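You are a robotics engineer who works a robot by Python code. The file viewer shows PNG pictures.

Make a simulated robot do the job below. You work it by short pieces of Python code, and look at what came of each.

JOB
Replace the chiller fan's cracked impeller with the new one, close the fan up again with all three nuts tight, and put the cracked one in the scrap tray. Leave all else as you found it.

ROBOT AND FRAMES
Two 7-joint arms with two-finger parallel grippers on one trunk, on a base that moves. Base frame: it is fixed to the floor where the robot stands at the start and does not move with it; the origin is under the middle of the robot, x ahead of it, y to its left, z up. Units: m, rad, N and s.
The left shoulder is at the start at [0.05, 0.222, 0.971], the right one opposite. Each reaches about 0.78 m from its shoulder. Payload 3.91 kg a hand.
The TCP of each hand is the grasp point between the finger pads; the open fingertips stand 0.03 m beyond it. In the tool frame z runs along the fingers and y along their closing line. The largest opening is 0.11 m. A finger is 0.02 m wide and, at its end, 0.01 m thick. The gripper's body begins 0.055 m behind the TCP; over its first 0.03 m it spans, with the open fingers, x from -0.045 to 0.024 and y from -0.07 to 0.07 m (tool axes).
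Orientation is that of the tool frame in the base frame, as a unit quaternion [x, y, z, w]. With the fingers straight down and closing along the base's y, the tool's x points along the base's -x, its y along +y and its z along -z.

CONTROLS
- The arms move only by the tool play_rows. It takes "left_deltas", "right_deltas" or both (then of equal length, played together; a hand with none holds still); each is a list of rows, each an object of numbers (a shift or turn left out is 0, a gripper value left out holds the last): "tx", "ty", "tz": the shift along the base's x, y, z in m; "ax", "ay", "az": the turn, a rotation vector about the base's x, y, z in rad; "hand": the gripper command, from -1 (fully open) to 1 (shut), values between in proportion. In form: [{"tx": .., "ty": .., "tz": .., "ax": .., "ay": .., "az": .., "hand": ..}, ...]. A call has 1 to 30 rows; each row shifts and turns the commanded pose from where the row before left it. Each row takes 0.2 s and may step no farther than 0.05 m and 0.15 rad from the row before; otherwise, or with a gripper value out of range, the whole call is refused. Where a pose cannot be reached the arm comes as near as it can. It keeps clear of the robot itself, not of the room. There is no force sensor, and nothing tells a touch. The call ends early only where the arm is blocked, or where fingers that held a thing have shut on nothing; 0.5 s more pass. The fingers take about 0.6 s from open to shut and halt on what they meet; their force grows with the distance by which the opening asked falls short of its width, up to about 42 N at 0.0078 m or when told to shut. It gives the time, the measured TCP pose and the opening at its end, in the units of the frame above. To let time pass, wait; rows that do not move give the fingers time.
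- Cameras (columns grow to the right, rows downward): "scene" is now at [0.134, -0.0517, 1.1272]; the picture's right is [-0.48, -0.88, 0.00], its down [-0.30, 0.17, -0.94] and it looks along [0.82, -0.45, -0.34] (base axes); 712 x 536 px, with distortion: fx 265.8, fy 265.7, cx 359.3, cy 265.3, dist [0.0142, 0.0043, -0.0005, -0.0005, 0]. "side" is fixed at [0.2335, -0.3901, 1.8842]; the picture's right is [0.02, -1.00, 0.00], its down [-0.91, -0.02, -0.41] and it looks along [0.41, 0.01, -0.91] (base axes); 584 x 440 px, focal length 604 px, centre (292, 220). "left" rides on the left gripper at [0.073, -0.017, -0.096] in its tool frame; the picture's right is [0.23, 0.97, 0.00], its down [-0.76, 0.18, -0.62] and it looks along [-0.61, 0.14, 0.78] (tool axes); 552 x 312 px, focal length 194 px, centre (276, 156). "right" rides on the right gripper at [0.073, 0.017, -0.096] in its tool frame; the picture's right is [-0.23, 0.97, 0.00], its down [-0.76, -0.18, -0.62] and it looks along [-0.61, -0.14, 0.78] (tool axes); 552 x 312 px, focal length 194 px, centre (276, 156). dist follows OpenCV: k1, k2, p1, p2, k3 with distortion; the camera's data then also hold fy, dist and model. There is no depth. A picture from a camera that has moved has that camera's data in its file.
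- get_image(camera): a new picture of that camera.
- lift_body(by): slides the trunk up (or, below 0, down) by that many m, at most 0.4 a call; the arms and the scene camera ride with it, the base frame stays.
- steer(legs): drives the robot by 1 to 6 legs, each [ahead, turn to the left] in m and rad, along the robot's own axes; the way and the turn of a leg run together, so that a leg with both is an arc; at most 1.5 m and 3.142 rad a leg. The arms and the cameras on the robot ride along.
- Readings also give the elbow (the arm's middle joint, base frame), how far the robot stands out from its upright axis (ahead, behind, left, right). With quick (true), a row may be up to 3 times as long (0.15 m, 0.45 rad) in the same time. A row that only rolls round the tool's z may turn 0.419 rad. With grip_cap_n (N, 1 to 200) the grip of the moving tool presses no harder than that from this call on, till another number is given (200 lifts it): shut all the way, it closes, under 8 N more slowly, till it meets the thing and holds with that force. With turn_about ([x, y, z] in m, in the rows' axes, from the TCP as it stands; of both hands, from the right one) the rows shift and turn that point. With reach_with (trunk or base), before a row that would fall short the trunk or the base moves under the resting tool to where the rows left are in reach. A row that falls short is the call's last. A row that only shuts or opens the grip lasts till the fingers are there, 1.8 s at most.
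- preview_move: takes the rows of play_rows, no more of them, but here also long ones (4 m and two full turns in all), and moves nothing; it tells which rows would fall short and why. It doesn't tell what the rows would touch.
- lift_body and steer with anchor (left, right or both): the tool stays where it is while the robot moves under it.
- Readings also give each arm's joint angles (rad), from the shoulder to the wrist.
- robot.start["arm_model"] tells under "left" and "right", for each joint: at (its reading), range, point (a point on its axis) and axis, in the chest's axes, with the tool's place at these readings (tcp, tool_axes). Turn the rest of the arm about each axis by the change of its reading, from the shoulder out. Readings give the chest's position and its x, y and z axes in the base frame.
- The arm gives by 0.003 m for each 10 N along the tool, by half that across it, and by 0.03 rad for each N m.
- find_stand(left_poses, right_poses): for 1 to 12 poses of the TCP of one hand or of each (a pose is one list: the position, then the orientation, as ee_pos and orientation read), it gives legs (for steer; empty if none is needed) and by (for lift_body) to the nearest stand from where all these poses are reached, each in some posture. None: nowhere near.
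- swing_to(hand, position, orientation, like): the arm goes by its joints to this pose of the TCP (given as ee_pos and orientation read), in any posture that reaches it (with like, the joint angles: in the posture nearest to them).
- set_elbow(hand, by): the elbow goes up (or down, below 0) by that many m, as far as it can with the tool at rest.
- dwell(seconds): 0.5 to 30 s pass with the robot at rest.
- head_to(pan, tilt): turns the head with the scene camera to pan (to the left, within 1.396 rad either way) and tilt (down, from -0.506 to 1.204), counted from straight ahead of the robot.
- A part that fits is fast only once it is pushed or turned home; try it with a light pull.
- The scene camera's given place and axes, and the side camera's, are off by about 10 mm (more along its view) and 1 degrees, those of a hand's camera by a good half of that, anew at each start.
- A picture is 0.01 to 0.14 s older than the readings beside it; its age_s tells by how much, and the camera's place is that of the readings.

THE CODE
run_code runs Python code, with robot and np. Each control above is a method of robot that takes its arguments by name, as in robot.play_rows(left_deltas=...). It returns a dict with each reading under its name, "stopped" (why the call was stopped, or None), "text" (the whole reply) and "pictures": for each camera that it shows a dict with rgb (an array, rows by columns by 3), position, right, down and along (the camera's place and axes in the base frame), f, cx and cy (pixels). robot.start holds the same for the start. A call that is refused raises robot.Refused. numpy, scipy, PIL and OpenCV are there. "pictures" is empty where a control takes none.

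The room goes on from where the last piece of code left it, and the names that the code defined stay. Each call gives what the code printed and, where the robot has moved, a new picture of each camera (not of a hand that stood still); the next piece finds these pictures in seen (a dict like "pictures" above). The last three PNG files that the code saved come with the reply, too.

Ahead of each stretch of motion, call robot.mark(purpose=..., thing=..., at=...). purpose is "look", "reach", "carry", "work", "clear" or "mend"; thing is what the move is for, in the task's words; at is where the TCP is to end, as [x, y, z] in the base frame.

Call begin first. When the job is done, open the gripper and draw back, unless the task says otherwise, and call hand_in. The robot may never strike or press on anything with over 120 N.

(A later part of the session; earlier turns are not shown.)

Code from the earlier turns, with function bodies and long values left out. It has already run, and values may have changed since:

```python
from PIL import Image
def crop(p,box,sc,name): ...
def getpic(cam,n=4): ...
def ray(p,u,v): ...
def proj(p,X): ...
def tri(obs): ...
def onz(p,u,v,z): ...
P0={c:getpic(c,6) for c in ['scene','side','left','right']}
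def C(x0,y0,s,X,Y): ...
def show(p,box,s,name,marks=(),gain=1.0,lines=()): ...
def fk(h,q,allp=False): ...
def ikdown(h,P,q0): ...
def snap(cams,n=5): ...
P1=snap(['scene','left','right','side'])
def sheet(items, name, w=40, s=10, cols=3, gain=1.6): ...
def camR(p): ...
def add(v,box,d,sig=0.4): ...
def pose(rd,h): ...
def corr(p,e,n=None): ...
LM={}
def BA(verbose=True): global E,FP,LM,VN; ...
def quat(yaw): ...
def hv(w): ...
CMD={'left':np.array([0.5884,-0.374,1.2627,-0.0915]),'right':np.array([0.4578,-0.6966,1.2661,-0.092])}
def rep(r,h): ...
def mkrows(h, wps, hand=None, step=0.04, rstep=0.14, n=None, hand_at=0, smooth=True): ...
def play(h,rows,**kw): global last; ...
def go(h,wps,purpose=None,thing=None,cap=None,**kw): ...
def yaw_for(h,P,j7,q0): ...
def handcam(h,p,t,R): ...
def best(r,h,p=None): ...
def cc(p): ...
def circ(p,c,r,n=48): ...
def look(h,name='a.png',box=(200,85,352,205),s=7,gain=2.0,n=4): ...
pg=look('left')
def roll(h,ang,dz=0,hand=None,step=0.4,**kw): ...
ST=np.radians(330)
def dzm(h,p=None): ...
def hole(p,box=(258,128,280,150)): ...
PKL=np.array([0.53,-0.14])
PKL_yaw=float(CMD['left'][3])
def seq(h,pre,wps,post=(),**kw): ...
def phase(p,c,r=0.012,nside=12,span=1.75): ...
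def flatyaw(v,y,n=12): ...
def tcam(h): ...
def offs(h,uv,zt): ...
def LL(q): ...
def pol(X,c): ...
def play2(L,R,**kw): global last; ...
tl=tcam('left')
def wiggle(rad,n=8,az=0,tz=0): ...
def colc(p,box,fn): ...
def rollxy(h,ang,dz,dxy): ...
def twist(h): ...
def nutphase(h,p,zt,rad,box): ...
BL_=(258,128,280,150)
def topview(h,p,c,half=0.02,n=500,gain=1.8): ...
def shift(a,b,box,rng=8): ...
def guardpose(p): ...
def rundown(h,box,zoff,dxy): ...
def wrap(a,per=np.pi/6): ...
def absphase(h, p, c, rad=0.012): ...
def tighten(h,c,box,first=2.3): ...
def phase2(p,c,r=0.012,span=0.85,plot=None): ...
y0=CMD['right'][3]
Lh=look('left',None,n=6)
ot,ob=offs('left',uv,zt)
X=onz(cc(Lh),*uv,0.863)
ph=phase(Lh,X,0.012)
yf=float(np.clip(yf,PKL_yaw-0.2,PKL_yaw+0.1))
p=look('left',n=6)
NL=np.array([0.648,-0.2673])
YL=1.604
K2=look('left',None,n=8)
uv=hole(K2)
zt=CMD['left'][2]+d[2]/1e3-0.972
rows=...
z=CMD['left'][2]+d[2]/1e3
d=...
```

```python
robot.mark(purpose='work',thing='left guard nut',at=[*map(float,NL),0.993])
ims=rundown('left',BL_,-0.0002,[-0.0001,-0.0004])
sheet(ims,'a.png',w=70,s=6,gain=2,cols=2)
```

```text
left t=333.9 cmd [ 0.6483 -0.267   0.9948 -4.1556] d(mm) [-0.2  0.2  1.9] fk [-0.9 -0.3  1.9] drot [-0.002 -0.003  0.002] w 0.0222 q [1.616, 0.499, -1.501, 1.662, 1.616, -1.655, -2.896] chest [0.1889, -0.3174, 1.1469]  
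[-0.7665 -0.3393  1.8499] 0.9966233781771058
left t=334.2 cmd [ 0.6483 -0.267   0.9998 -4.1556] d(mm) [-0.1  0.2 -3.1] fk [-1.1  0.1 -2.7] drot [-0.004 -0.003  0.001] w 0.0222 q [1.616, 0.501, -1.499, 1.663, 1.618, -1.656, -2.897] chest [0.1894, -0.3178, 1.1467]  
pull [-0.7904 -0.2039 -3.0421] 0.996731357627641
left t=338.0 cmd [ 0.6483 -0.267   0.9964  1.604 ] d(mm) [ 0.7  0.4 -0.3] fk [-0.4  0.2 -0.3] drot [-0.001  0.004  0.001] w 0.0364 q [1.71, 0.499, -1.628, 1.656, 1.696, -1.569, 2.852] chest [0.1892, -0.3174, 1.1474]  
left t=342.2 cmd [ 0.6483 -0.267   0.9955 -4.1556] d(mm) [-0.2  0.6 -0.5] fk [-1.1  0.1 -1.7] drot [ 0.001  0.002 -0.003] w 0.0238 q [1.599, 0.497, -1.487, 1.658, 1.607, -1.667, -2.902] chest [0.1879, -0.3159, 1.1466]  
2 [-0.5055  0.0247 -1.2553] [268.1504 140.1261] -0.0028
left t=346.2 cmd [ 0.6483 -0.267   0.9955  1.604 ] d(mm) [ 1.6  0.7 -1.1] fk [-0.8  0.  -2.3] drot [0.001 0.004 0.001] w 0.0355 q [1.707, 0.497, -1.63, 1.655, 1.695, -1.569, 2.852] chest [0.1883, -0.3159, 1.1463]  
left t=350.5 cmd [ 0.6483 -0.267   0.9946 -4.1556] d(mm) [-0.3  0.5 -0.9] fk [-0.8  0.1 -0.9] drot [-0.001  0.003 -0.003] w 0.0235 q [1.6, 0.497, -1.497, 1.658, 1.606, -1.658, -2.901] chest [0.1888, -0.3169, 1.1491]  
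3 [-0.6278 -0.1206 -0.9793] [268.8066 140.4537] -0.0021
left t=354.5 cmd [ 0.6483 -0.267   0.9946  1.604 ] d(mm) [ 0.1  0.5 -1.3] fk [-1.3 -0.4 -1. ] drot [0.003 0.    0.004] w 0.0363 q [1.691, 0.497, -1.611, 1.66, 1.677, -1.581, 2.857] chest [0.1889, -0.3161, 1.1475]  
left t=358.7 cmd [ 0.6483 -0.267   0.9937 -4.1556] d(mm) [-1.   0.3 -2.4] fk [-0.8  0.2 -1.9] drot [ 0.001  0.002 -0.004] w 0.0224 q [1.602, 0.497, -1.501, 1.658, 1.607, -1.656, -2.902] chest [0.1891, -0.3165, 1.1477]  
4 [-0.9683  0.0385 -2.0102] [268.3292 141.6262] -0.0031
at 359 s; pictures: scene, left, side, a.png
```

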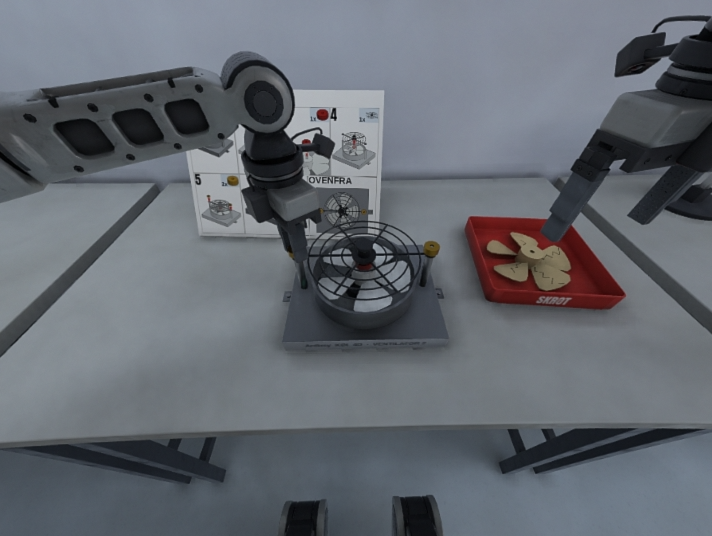

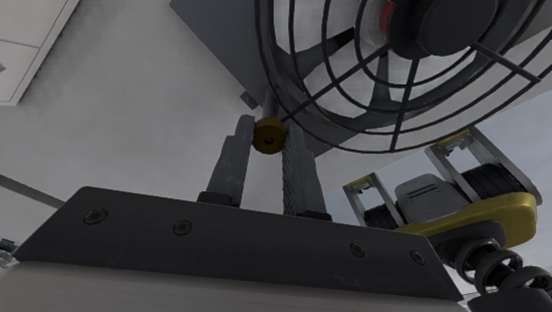

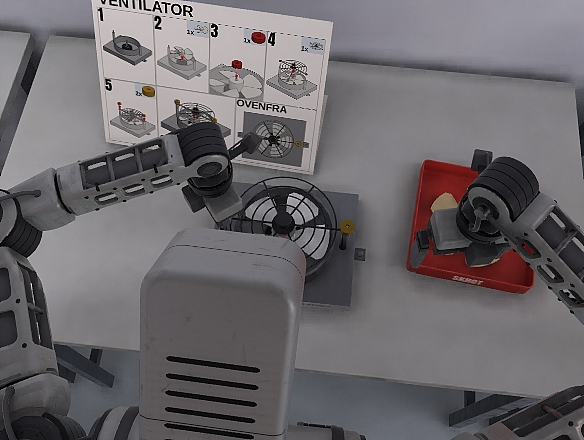

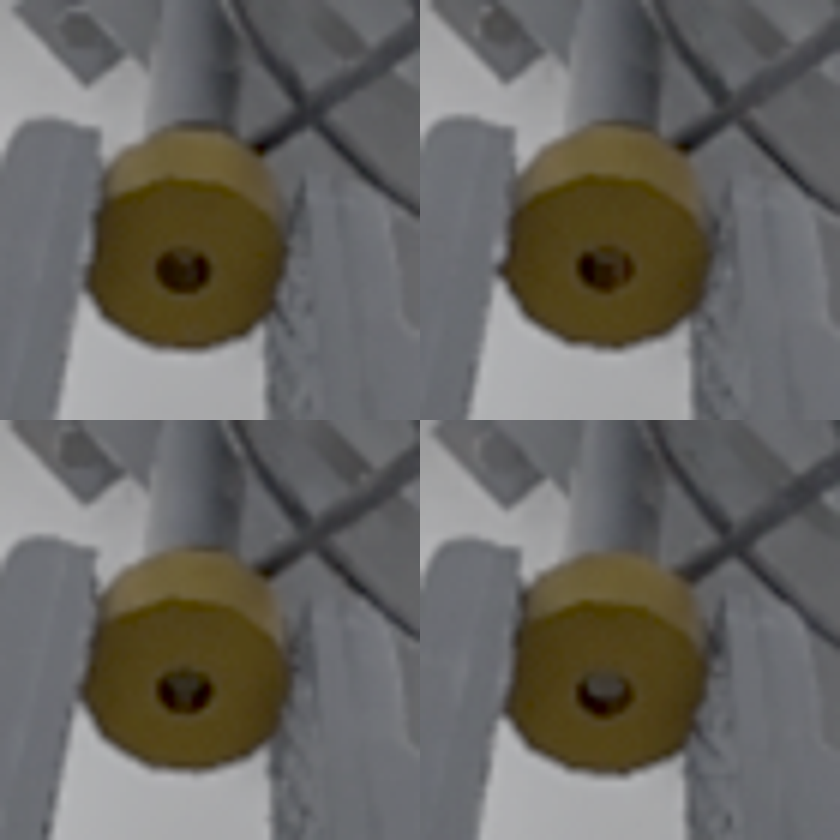

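```python
r=play('left',[{'hand':hv(0.036),'tz':0.0003}]+roll('left',ST))
r=play('left',[{'hand':1.0},{'az':-0.15}]+[{'az':-0.3,'tz':-0.00005}]*6+[{'az':-0.25},{'az':-0.2},{'az':-0.18},{'az':-0.15},{'az':-0.12},{'az':-0.12},{'az':-0.12},{'az':-0.1},{'az':-0.08}],grip_cap_n=200)
TL=[look('left',None,n=8)];print(twist('left'),phase2(TL[-1],LM['nutL']))
r=play('left',[{'az':-0.08},{'az':-0.1},{'az':-0.08}])
TL.append(look('left',None,n=8));print(twist('left'),phase2(TL[-1],LM['nutL']))
Image.fromarray(np.hstack([topview('left',x,LM['nutL'],half=0.017,n=480,gain=2.2) for x in [pg]+TL])).save('a.png')
```

```text
left t=362.7 cmd [ 0.6483 -0.267   0.994   1.604 ] d(mm) [-0.5  0.2 -2.7] fk [-0.7  0.  -2.6] drot [ 0.001 -0.004  0.004] w 0.0364 q [1.693, 0.499, -1.618, 1.663, 1.674, -1.573, 2.861] chest [0.1888, -0.3174, 1.1467]  
left t=366.7 cmd [ 0.6483 -0.267   0.9937 -1.666 ] d(mm) [-0.6  0.4 -2.8] fk [-1.   0.  -3.9] drot [0.    0.003 0.023] w 0.0224 q [1.634, 0.499, -1.538, 1.658, 1.635, -1.63, -0.389] chest [0.1878, -0.3169, 1.1441]  
0.0228 [(0.186, 0.09, 0.24), (0.232, 0.13, 0.23), (0.156, 0.23, 0.11)]
left t=367.6 cmd [ 0.6483 -0.267   0.9937 -1.926 ] d(mm) [-0.8 -0.2 -2.7] fk [-0.8 -0.1 -2.8] drot [0.   0.   0.01] w 0.0235 q [1.63, 0.499, -1.541, 1.66, 1.628, -1.625, -0.66] chest [0.1888, -0.3166, 1.1478]  
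0.0099 [(0.016, 0.23, 0.14), (0.073, 0.13, 0.21), (0.185, 0.07, 0.14)]
at 368 s; pictures: scene, left, side, a.png
```

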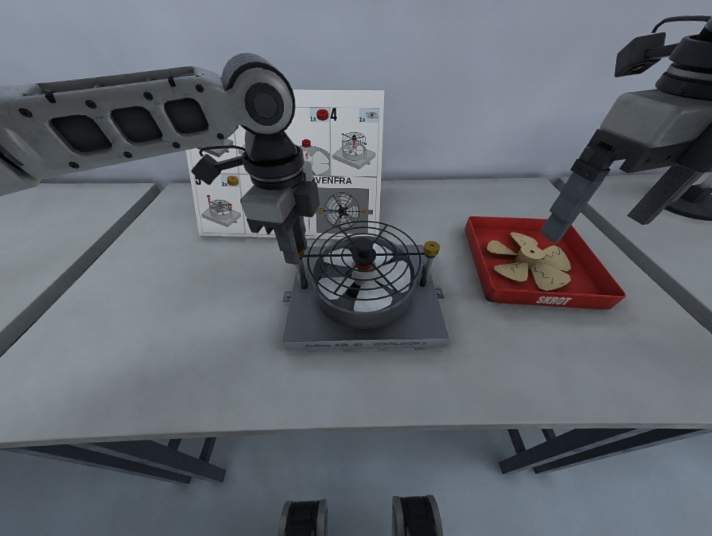

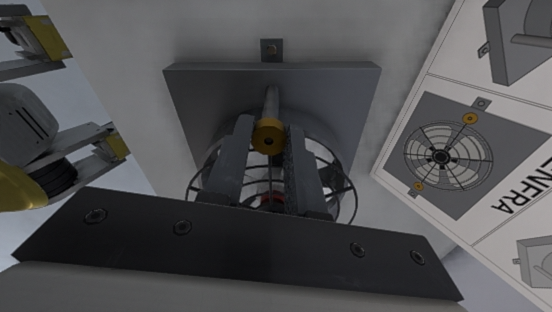

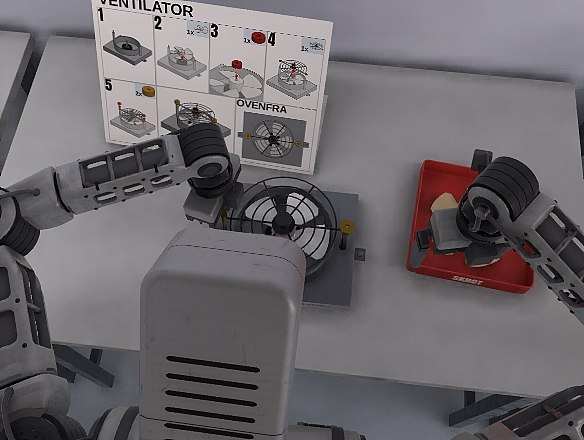

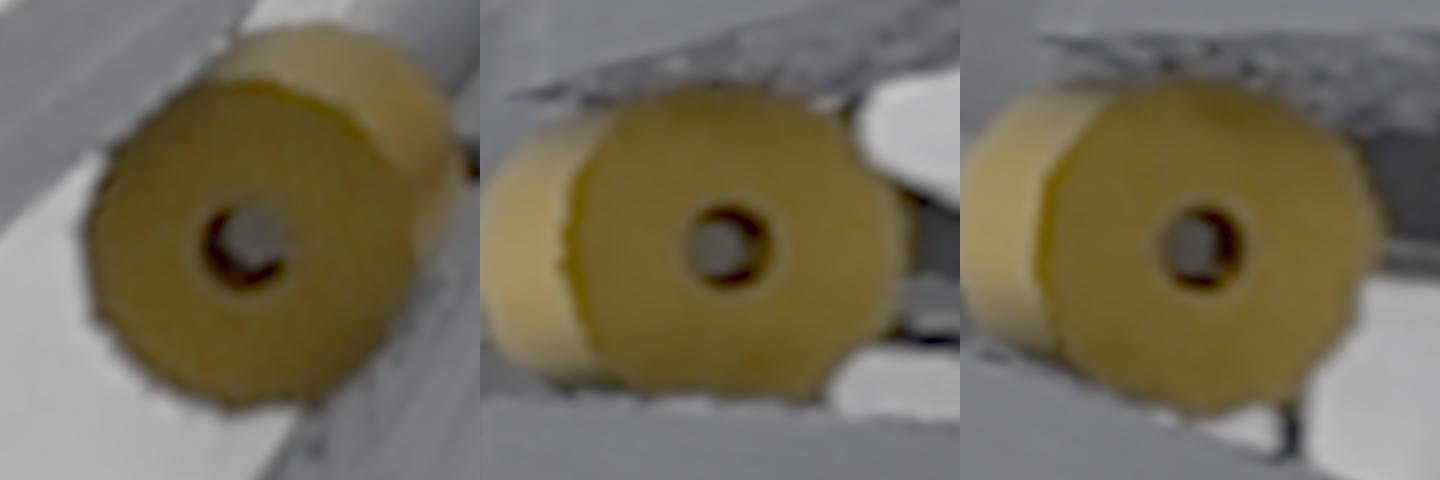

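```python
r=play('left',[{'az':-0.09},{'az':-0.12},{'az':-0.09}])
TL.append(look('left',None,n=8));print(twist('left'),phase2(TL[-1],LM['nutL']))
Image.fromarray(np.hstack([topview('left',x,LM['nutL'],half=0.017,n=480,gain=1.8) for x in TL])).save('a.png')
```

```text
left t=368.6 cmd [ 0.6483 -0.267   0.9937 -2.226 ] d(mm) [-0.3  0.6 -2.7] fk [-0.6 -0.3 -2. ] drot [0.001 0.003 0.005] w 0.0234 q [1.62, 0.499, -1.525, 1.66, 1.62, -1.635, -0.967] chest [0.1892, -0.3166, 1.1477]  
0.0037 [(0.048, 0.07, 0.09), (0.26, 0.19, 0.42), (0.057, 0.19, 0.27)]
at 369 s; pictures: scene, left, side, a.png
```

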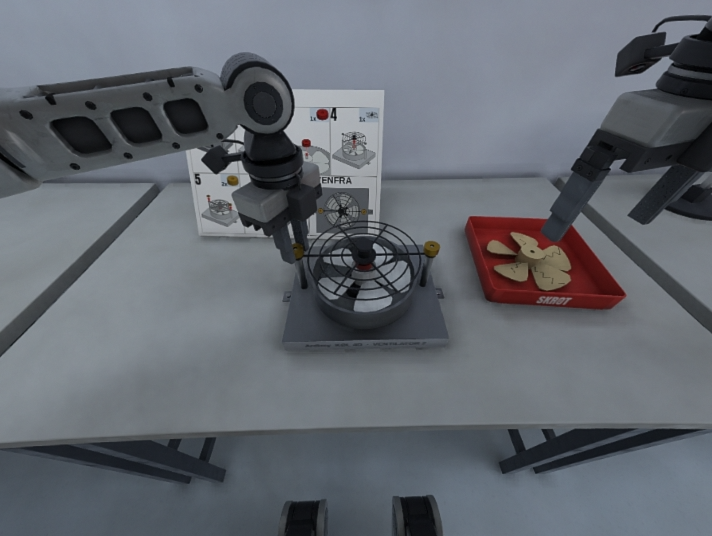

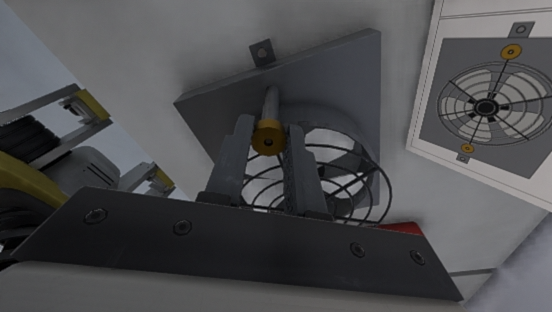

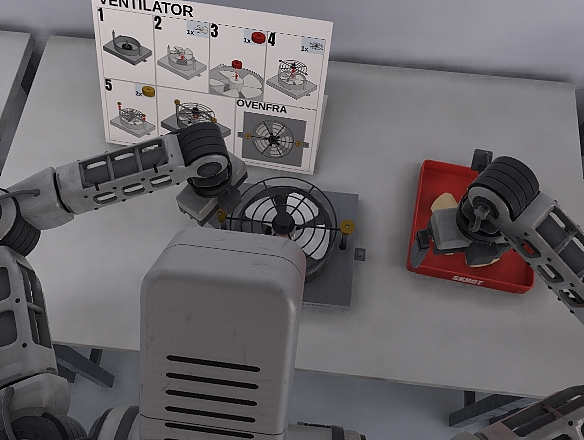

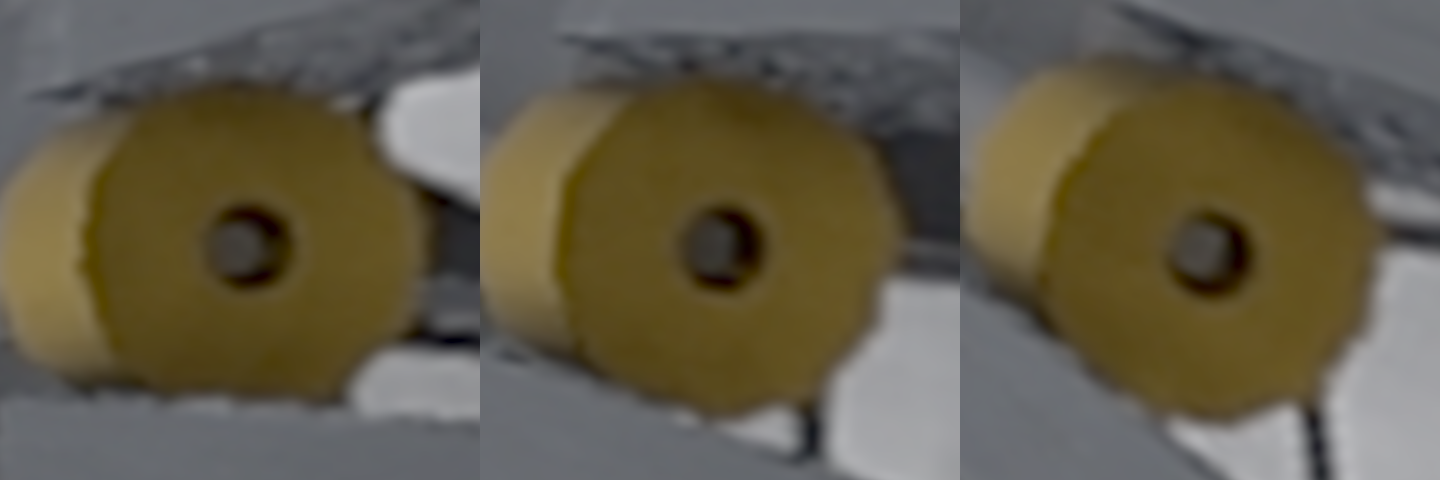

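```python
y0=CMD['left'][3]
robot.mark(purpose='clear',thing='left guard nut',at=[0.58,-0.12,1.1])
r=play('left',seq('left',[{'hand':hv(0.042),'tz':0.001},{'tz':0.006},{'tz':0.018}],[[0.638,-0.245,1.065,y0],[0.58,-0.12,1.1,y0]],step=0.035,hand=0.11,hand_at=1))
PF=snap(['scene','side','left','right'],6)
def pair(a,b,box,s,name,gain=1.4):
    A,B=show(a,box,s,None,gain=gain),show(b,box,s,None,gain=gain)
    im=Image.new('RGB',(A.width*2,A.height));im.paste(A,(0,0));im.paste(B,(A.width,0));im.save(name)
pair(P1['scene'],PF['scene'],(275,215,455,360),4.4,'a.png')
pair(P0['side'],PF['side'],(190,160,380,320),4.2,'b.png')
show(PF['left'],(0,0,552,312),2.6,'c.png',gain=1.5)
for n,b in dict(nutL=(210,205,229,222),nutR=(338,217,358,236),knob=(274,209,292,226),trayTL=(415,152,440,175),trayBR=(515,275,540,298),sign=(240,95,320,170)).items(): print(n,shift(P0['side'],PF['side'],b,5))
```

```text
left t=370.9 cmd [ 0.58  -0.12   1.1   -2.226] d(mm) [-1.7 -0.8 -3.3] fk [-1.1 -0.8 -2. ] drot [-0.003 -0.004  0.002] w 0.11 q [1.827, 0.993, -1.379, 2.0, 1.878, -1.873, -1.066] chest [0.189, -0.3165, 1.1469]  
nutL (array([0., 0.]), 0.957)
nutR (array([0., 0.]), 0.924)
knob (array([0.6, 0.4]), 0.575)
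trayTL (array([0., 0.]), 1.0)
trayBR (array([0., 0.]), 0.997)
sign (array([0., 0.]), 0.999)
at 371 s; pictures: scene, left, side, a.png, b.png, c.png
```

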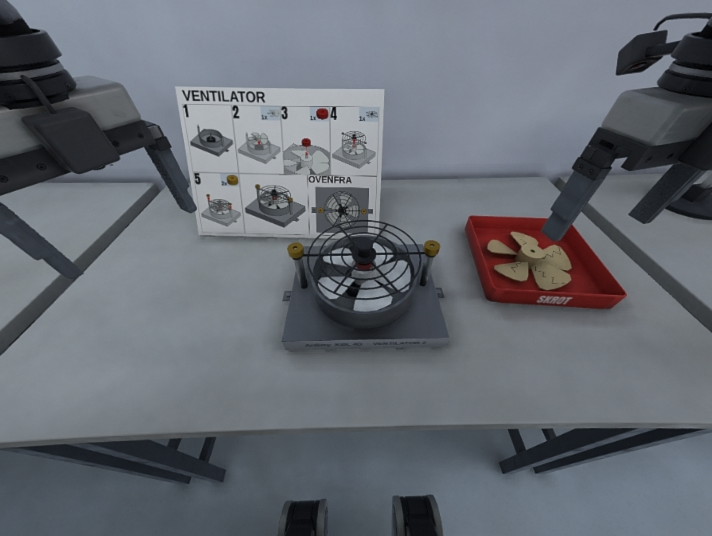

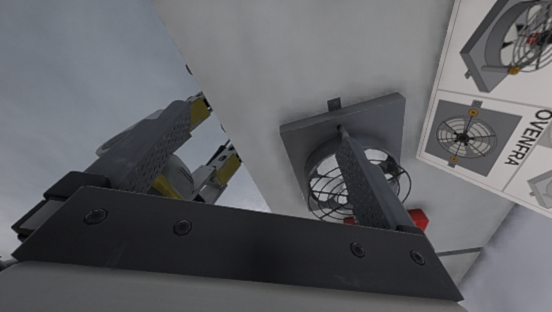

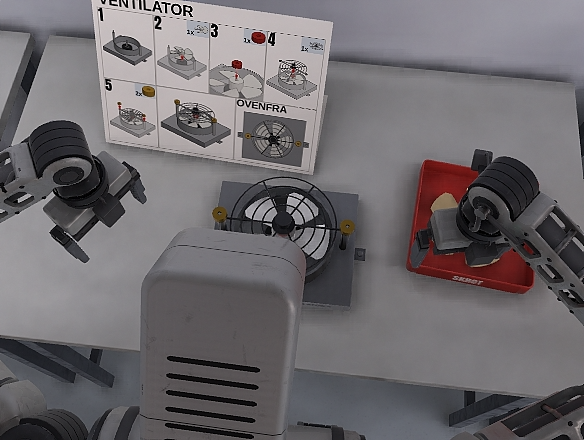

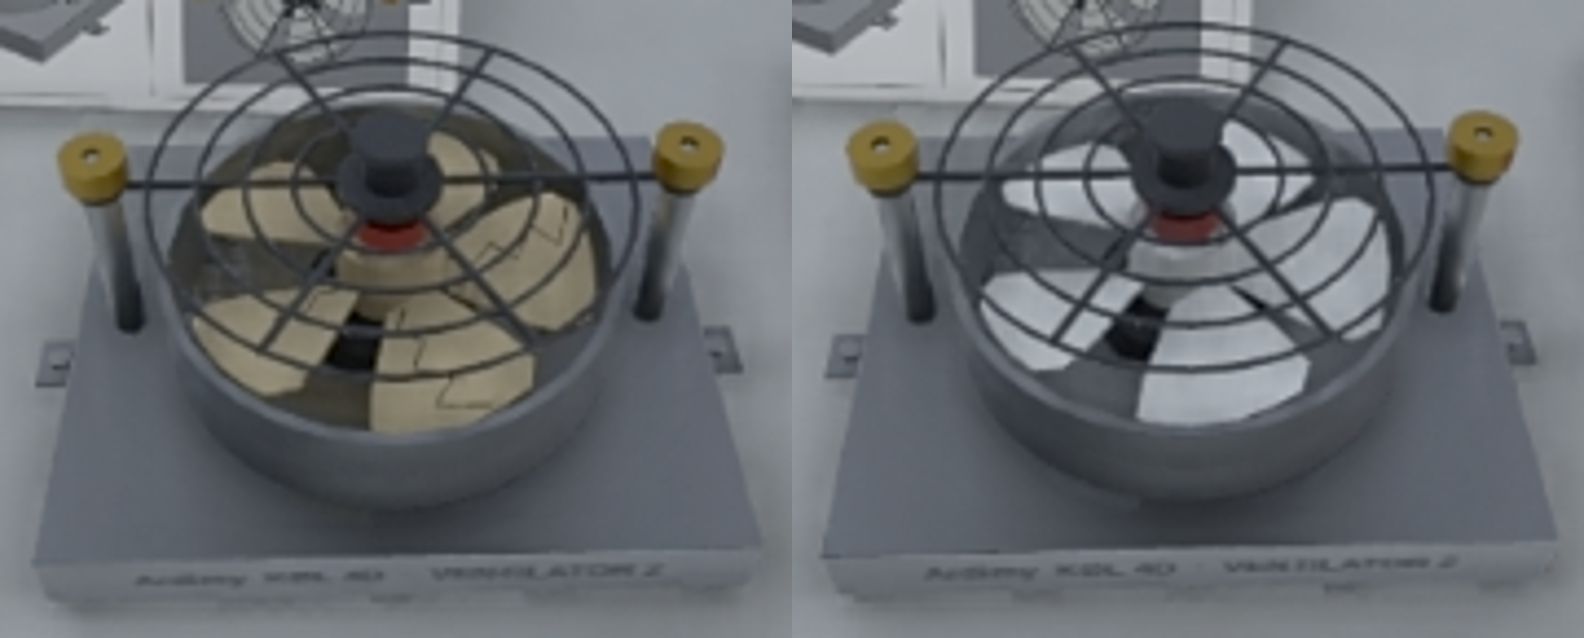

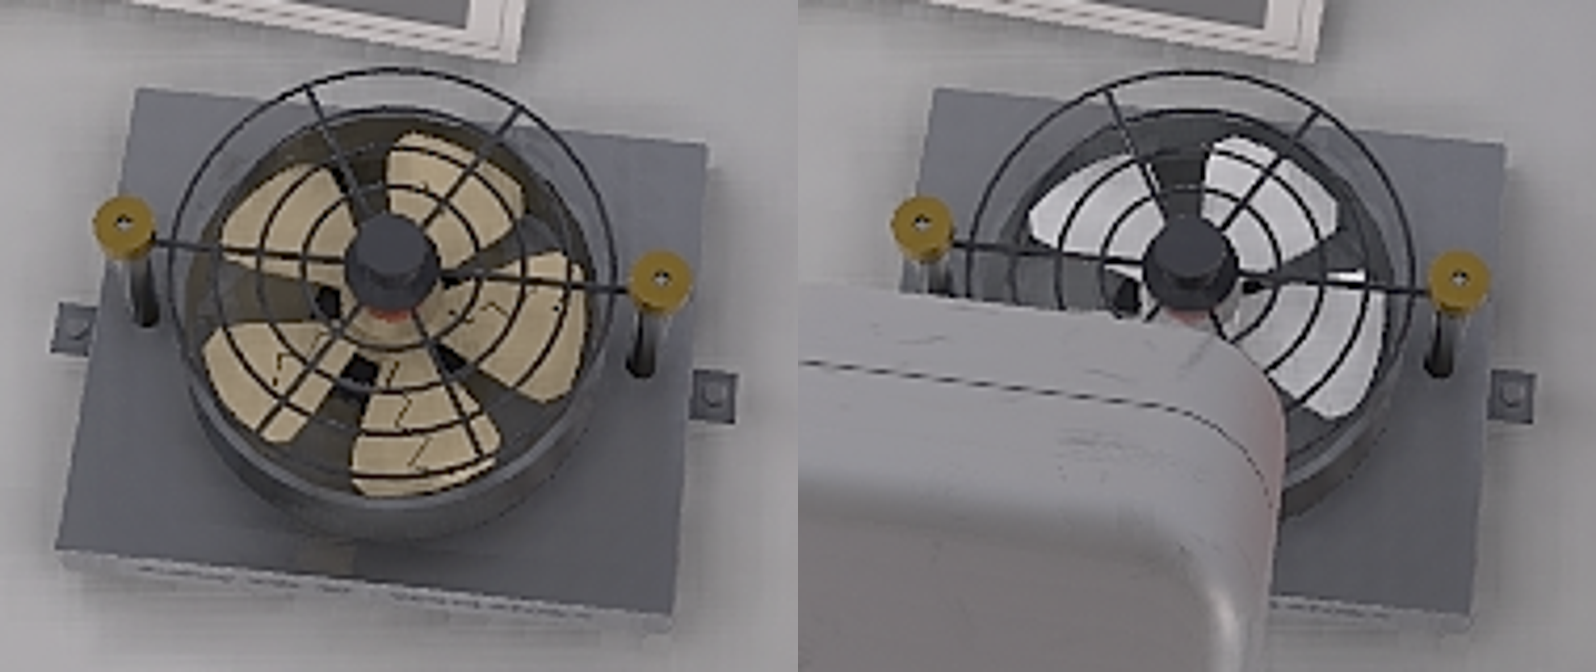

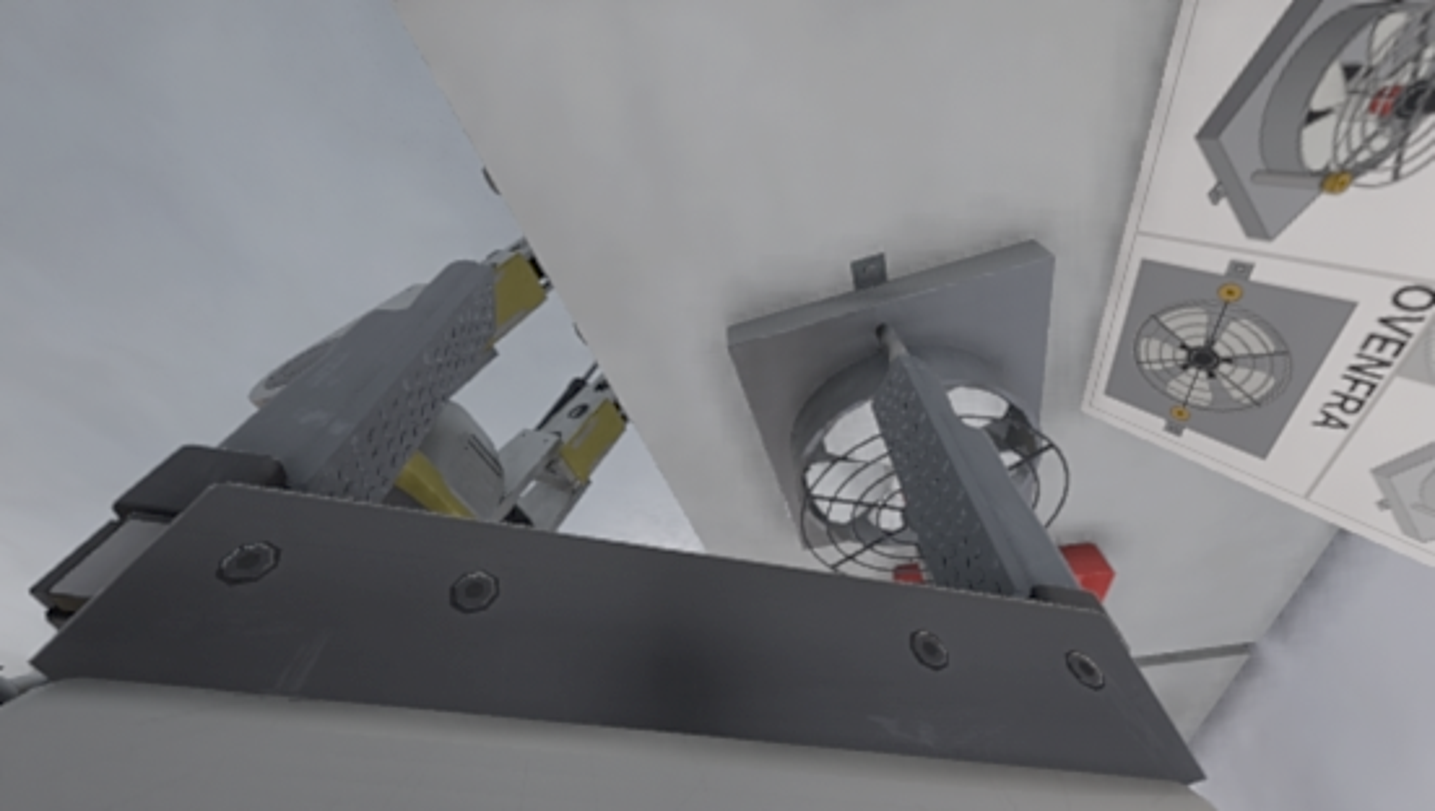

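Request:
hand_in()

```text
Handed in.
```

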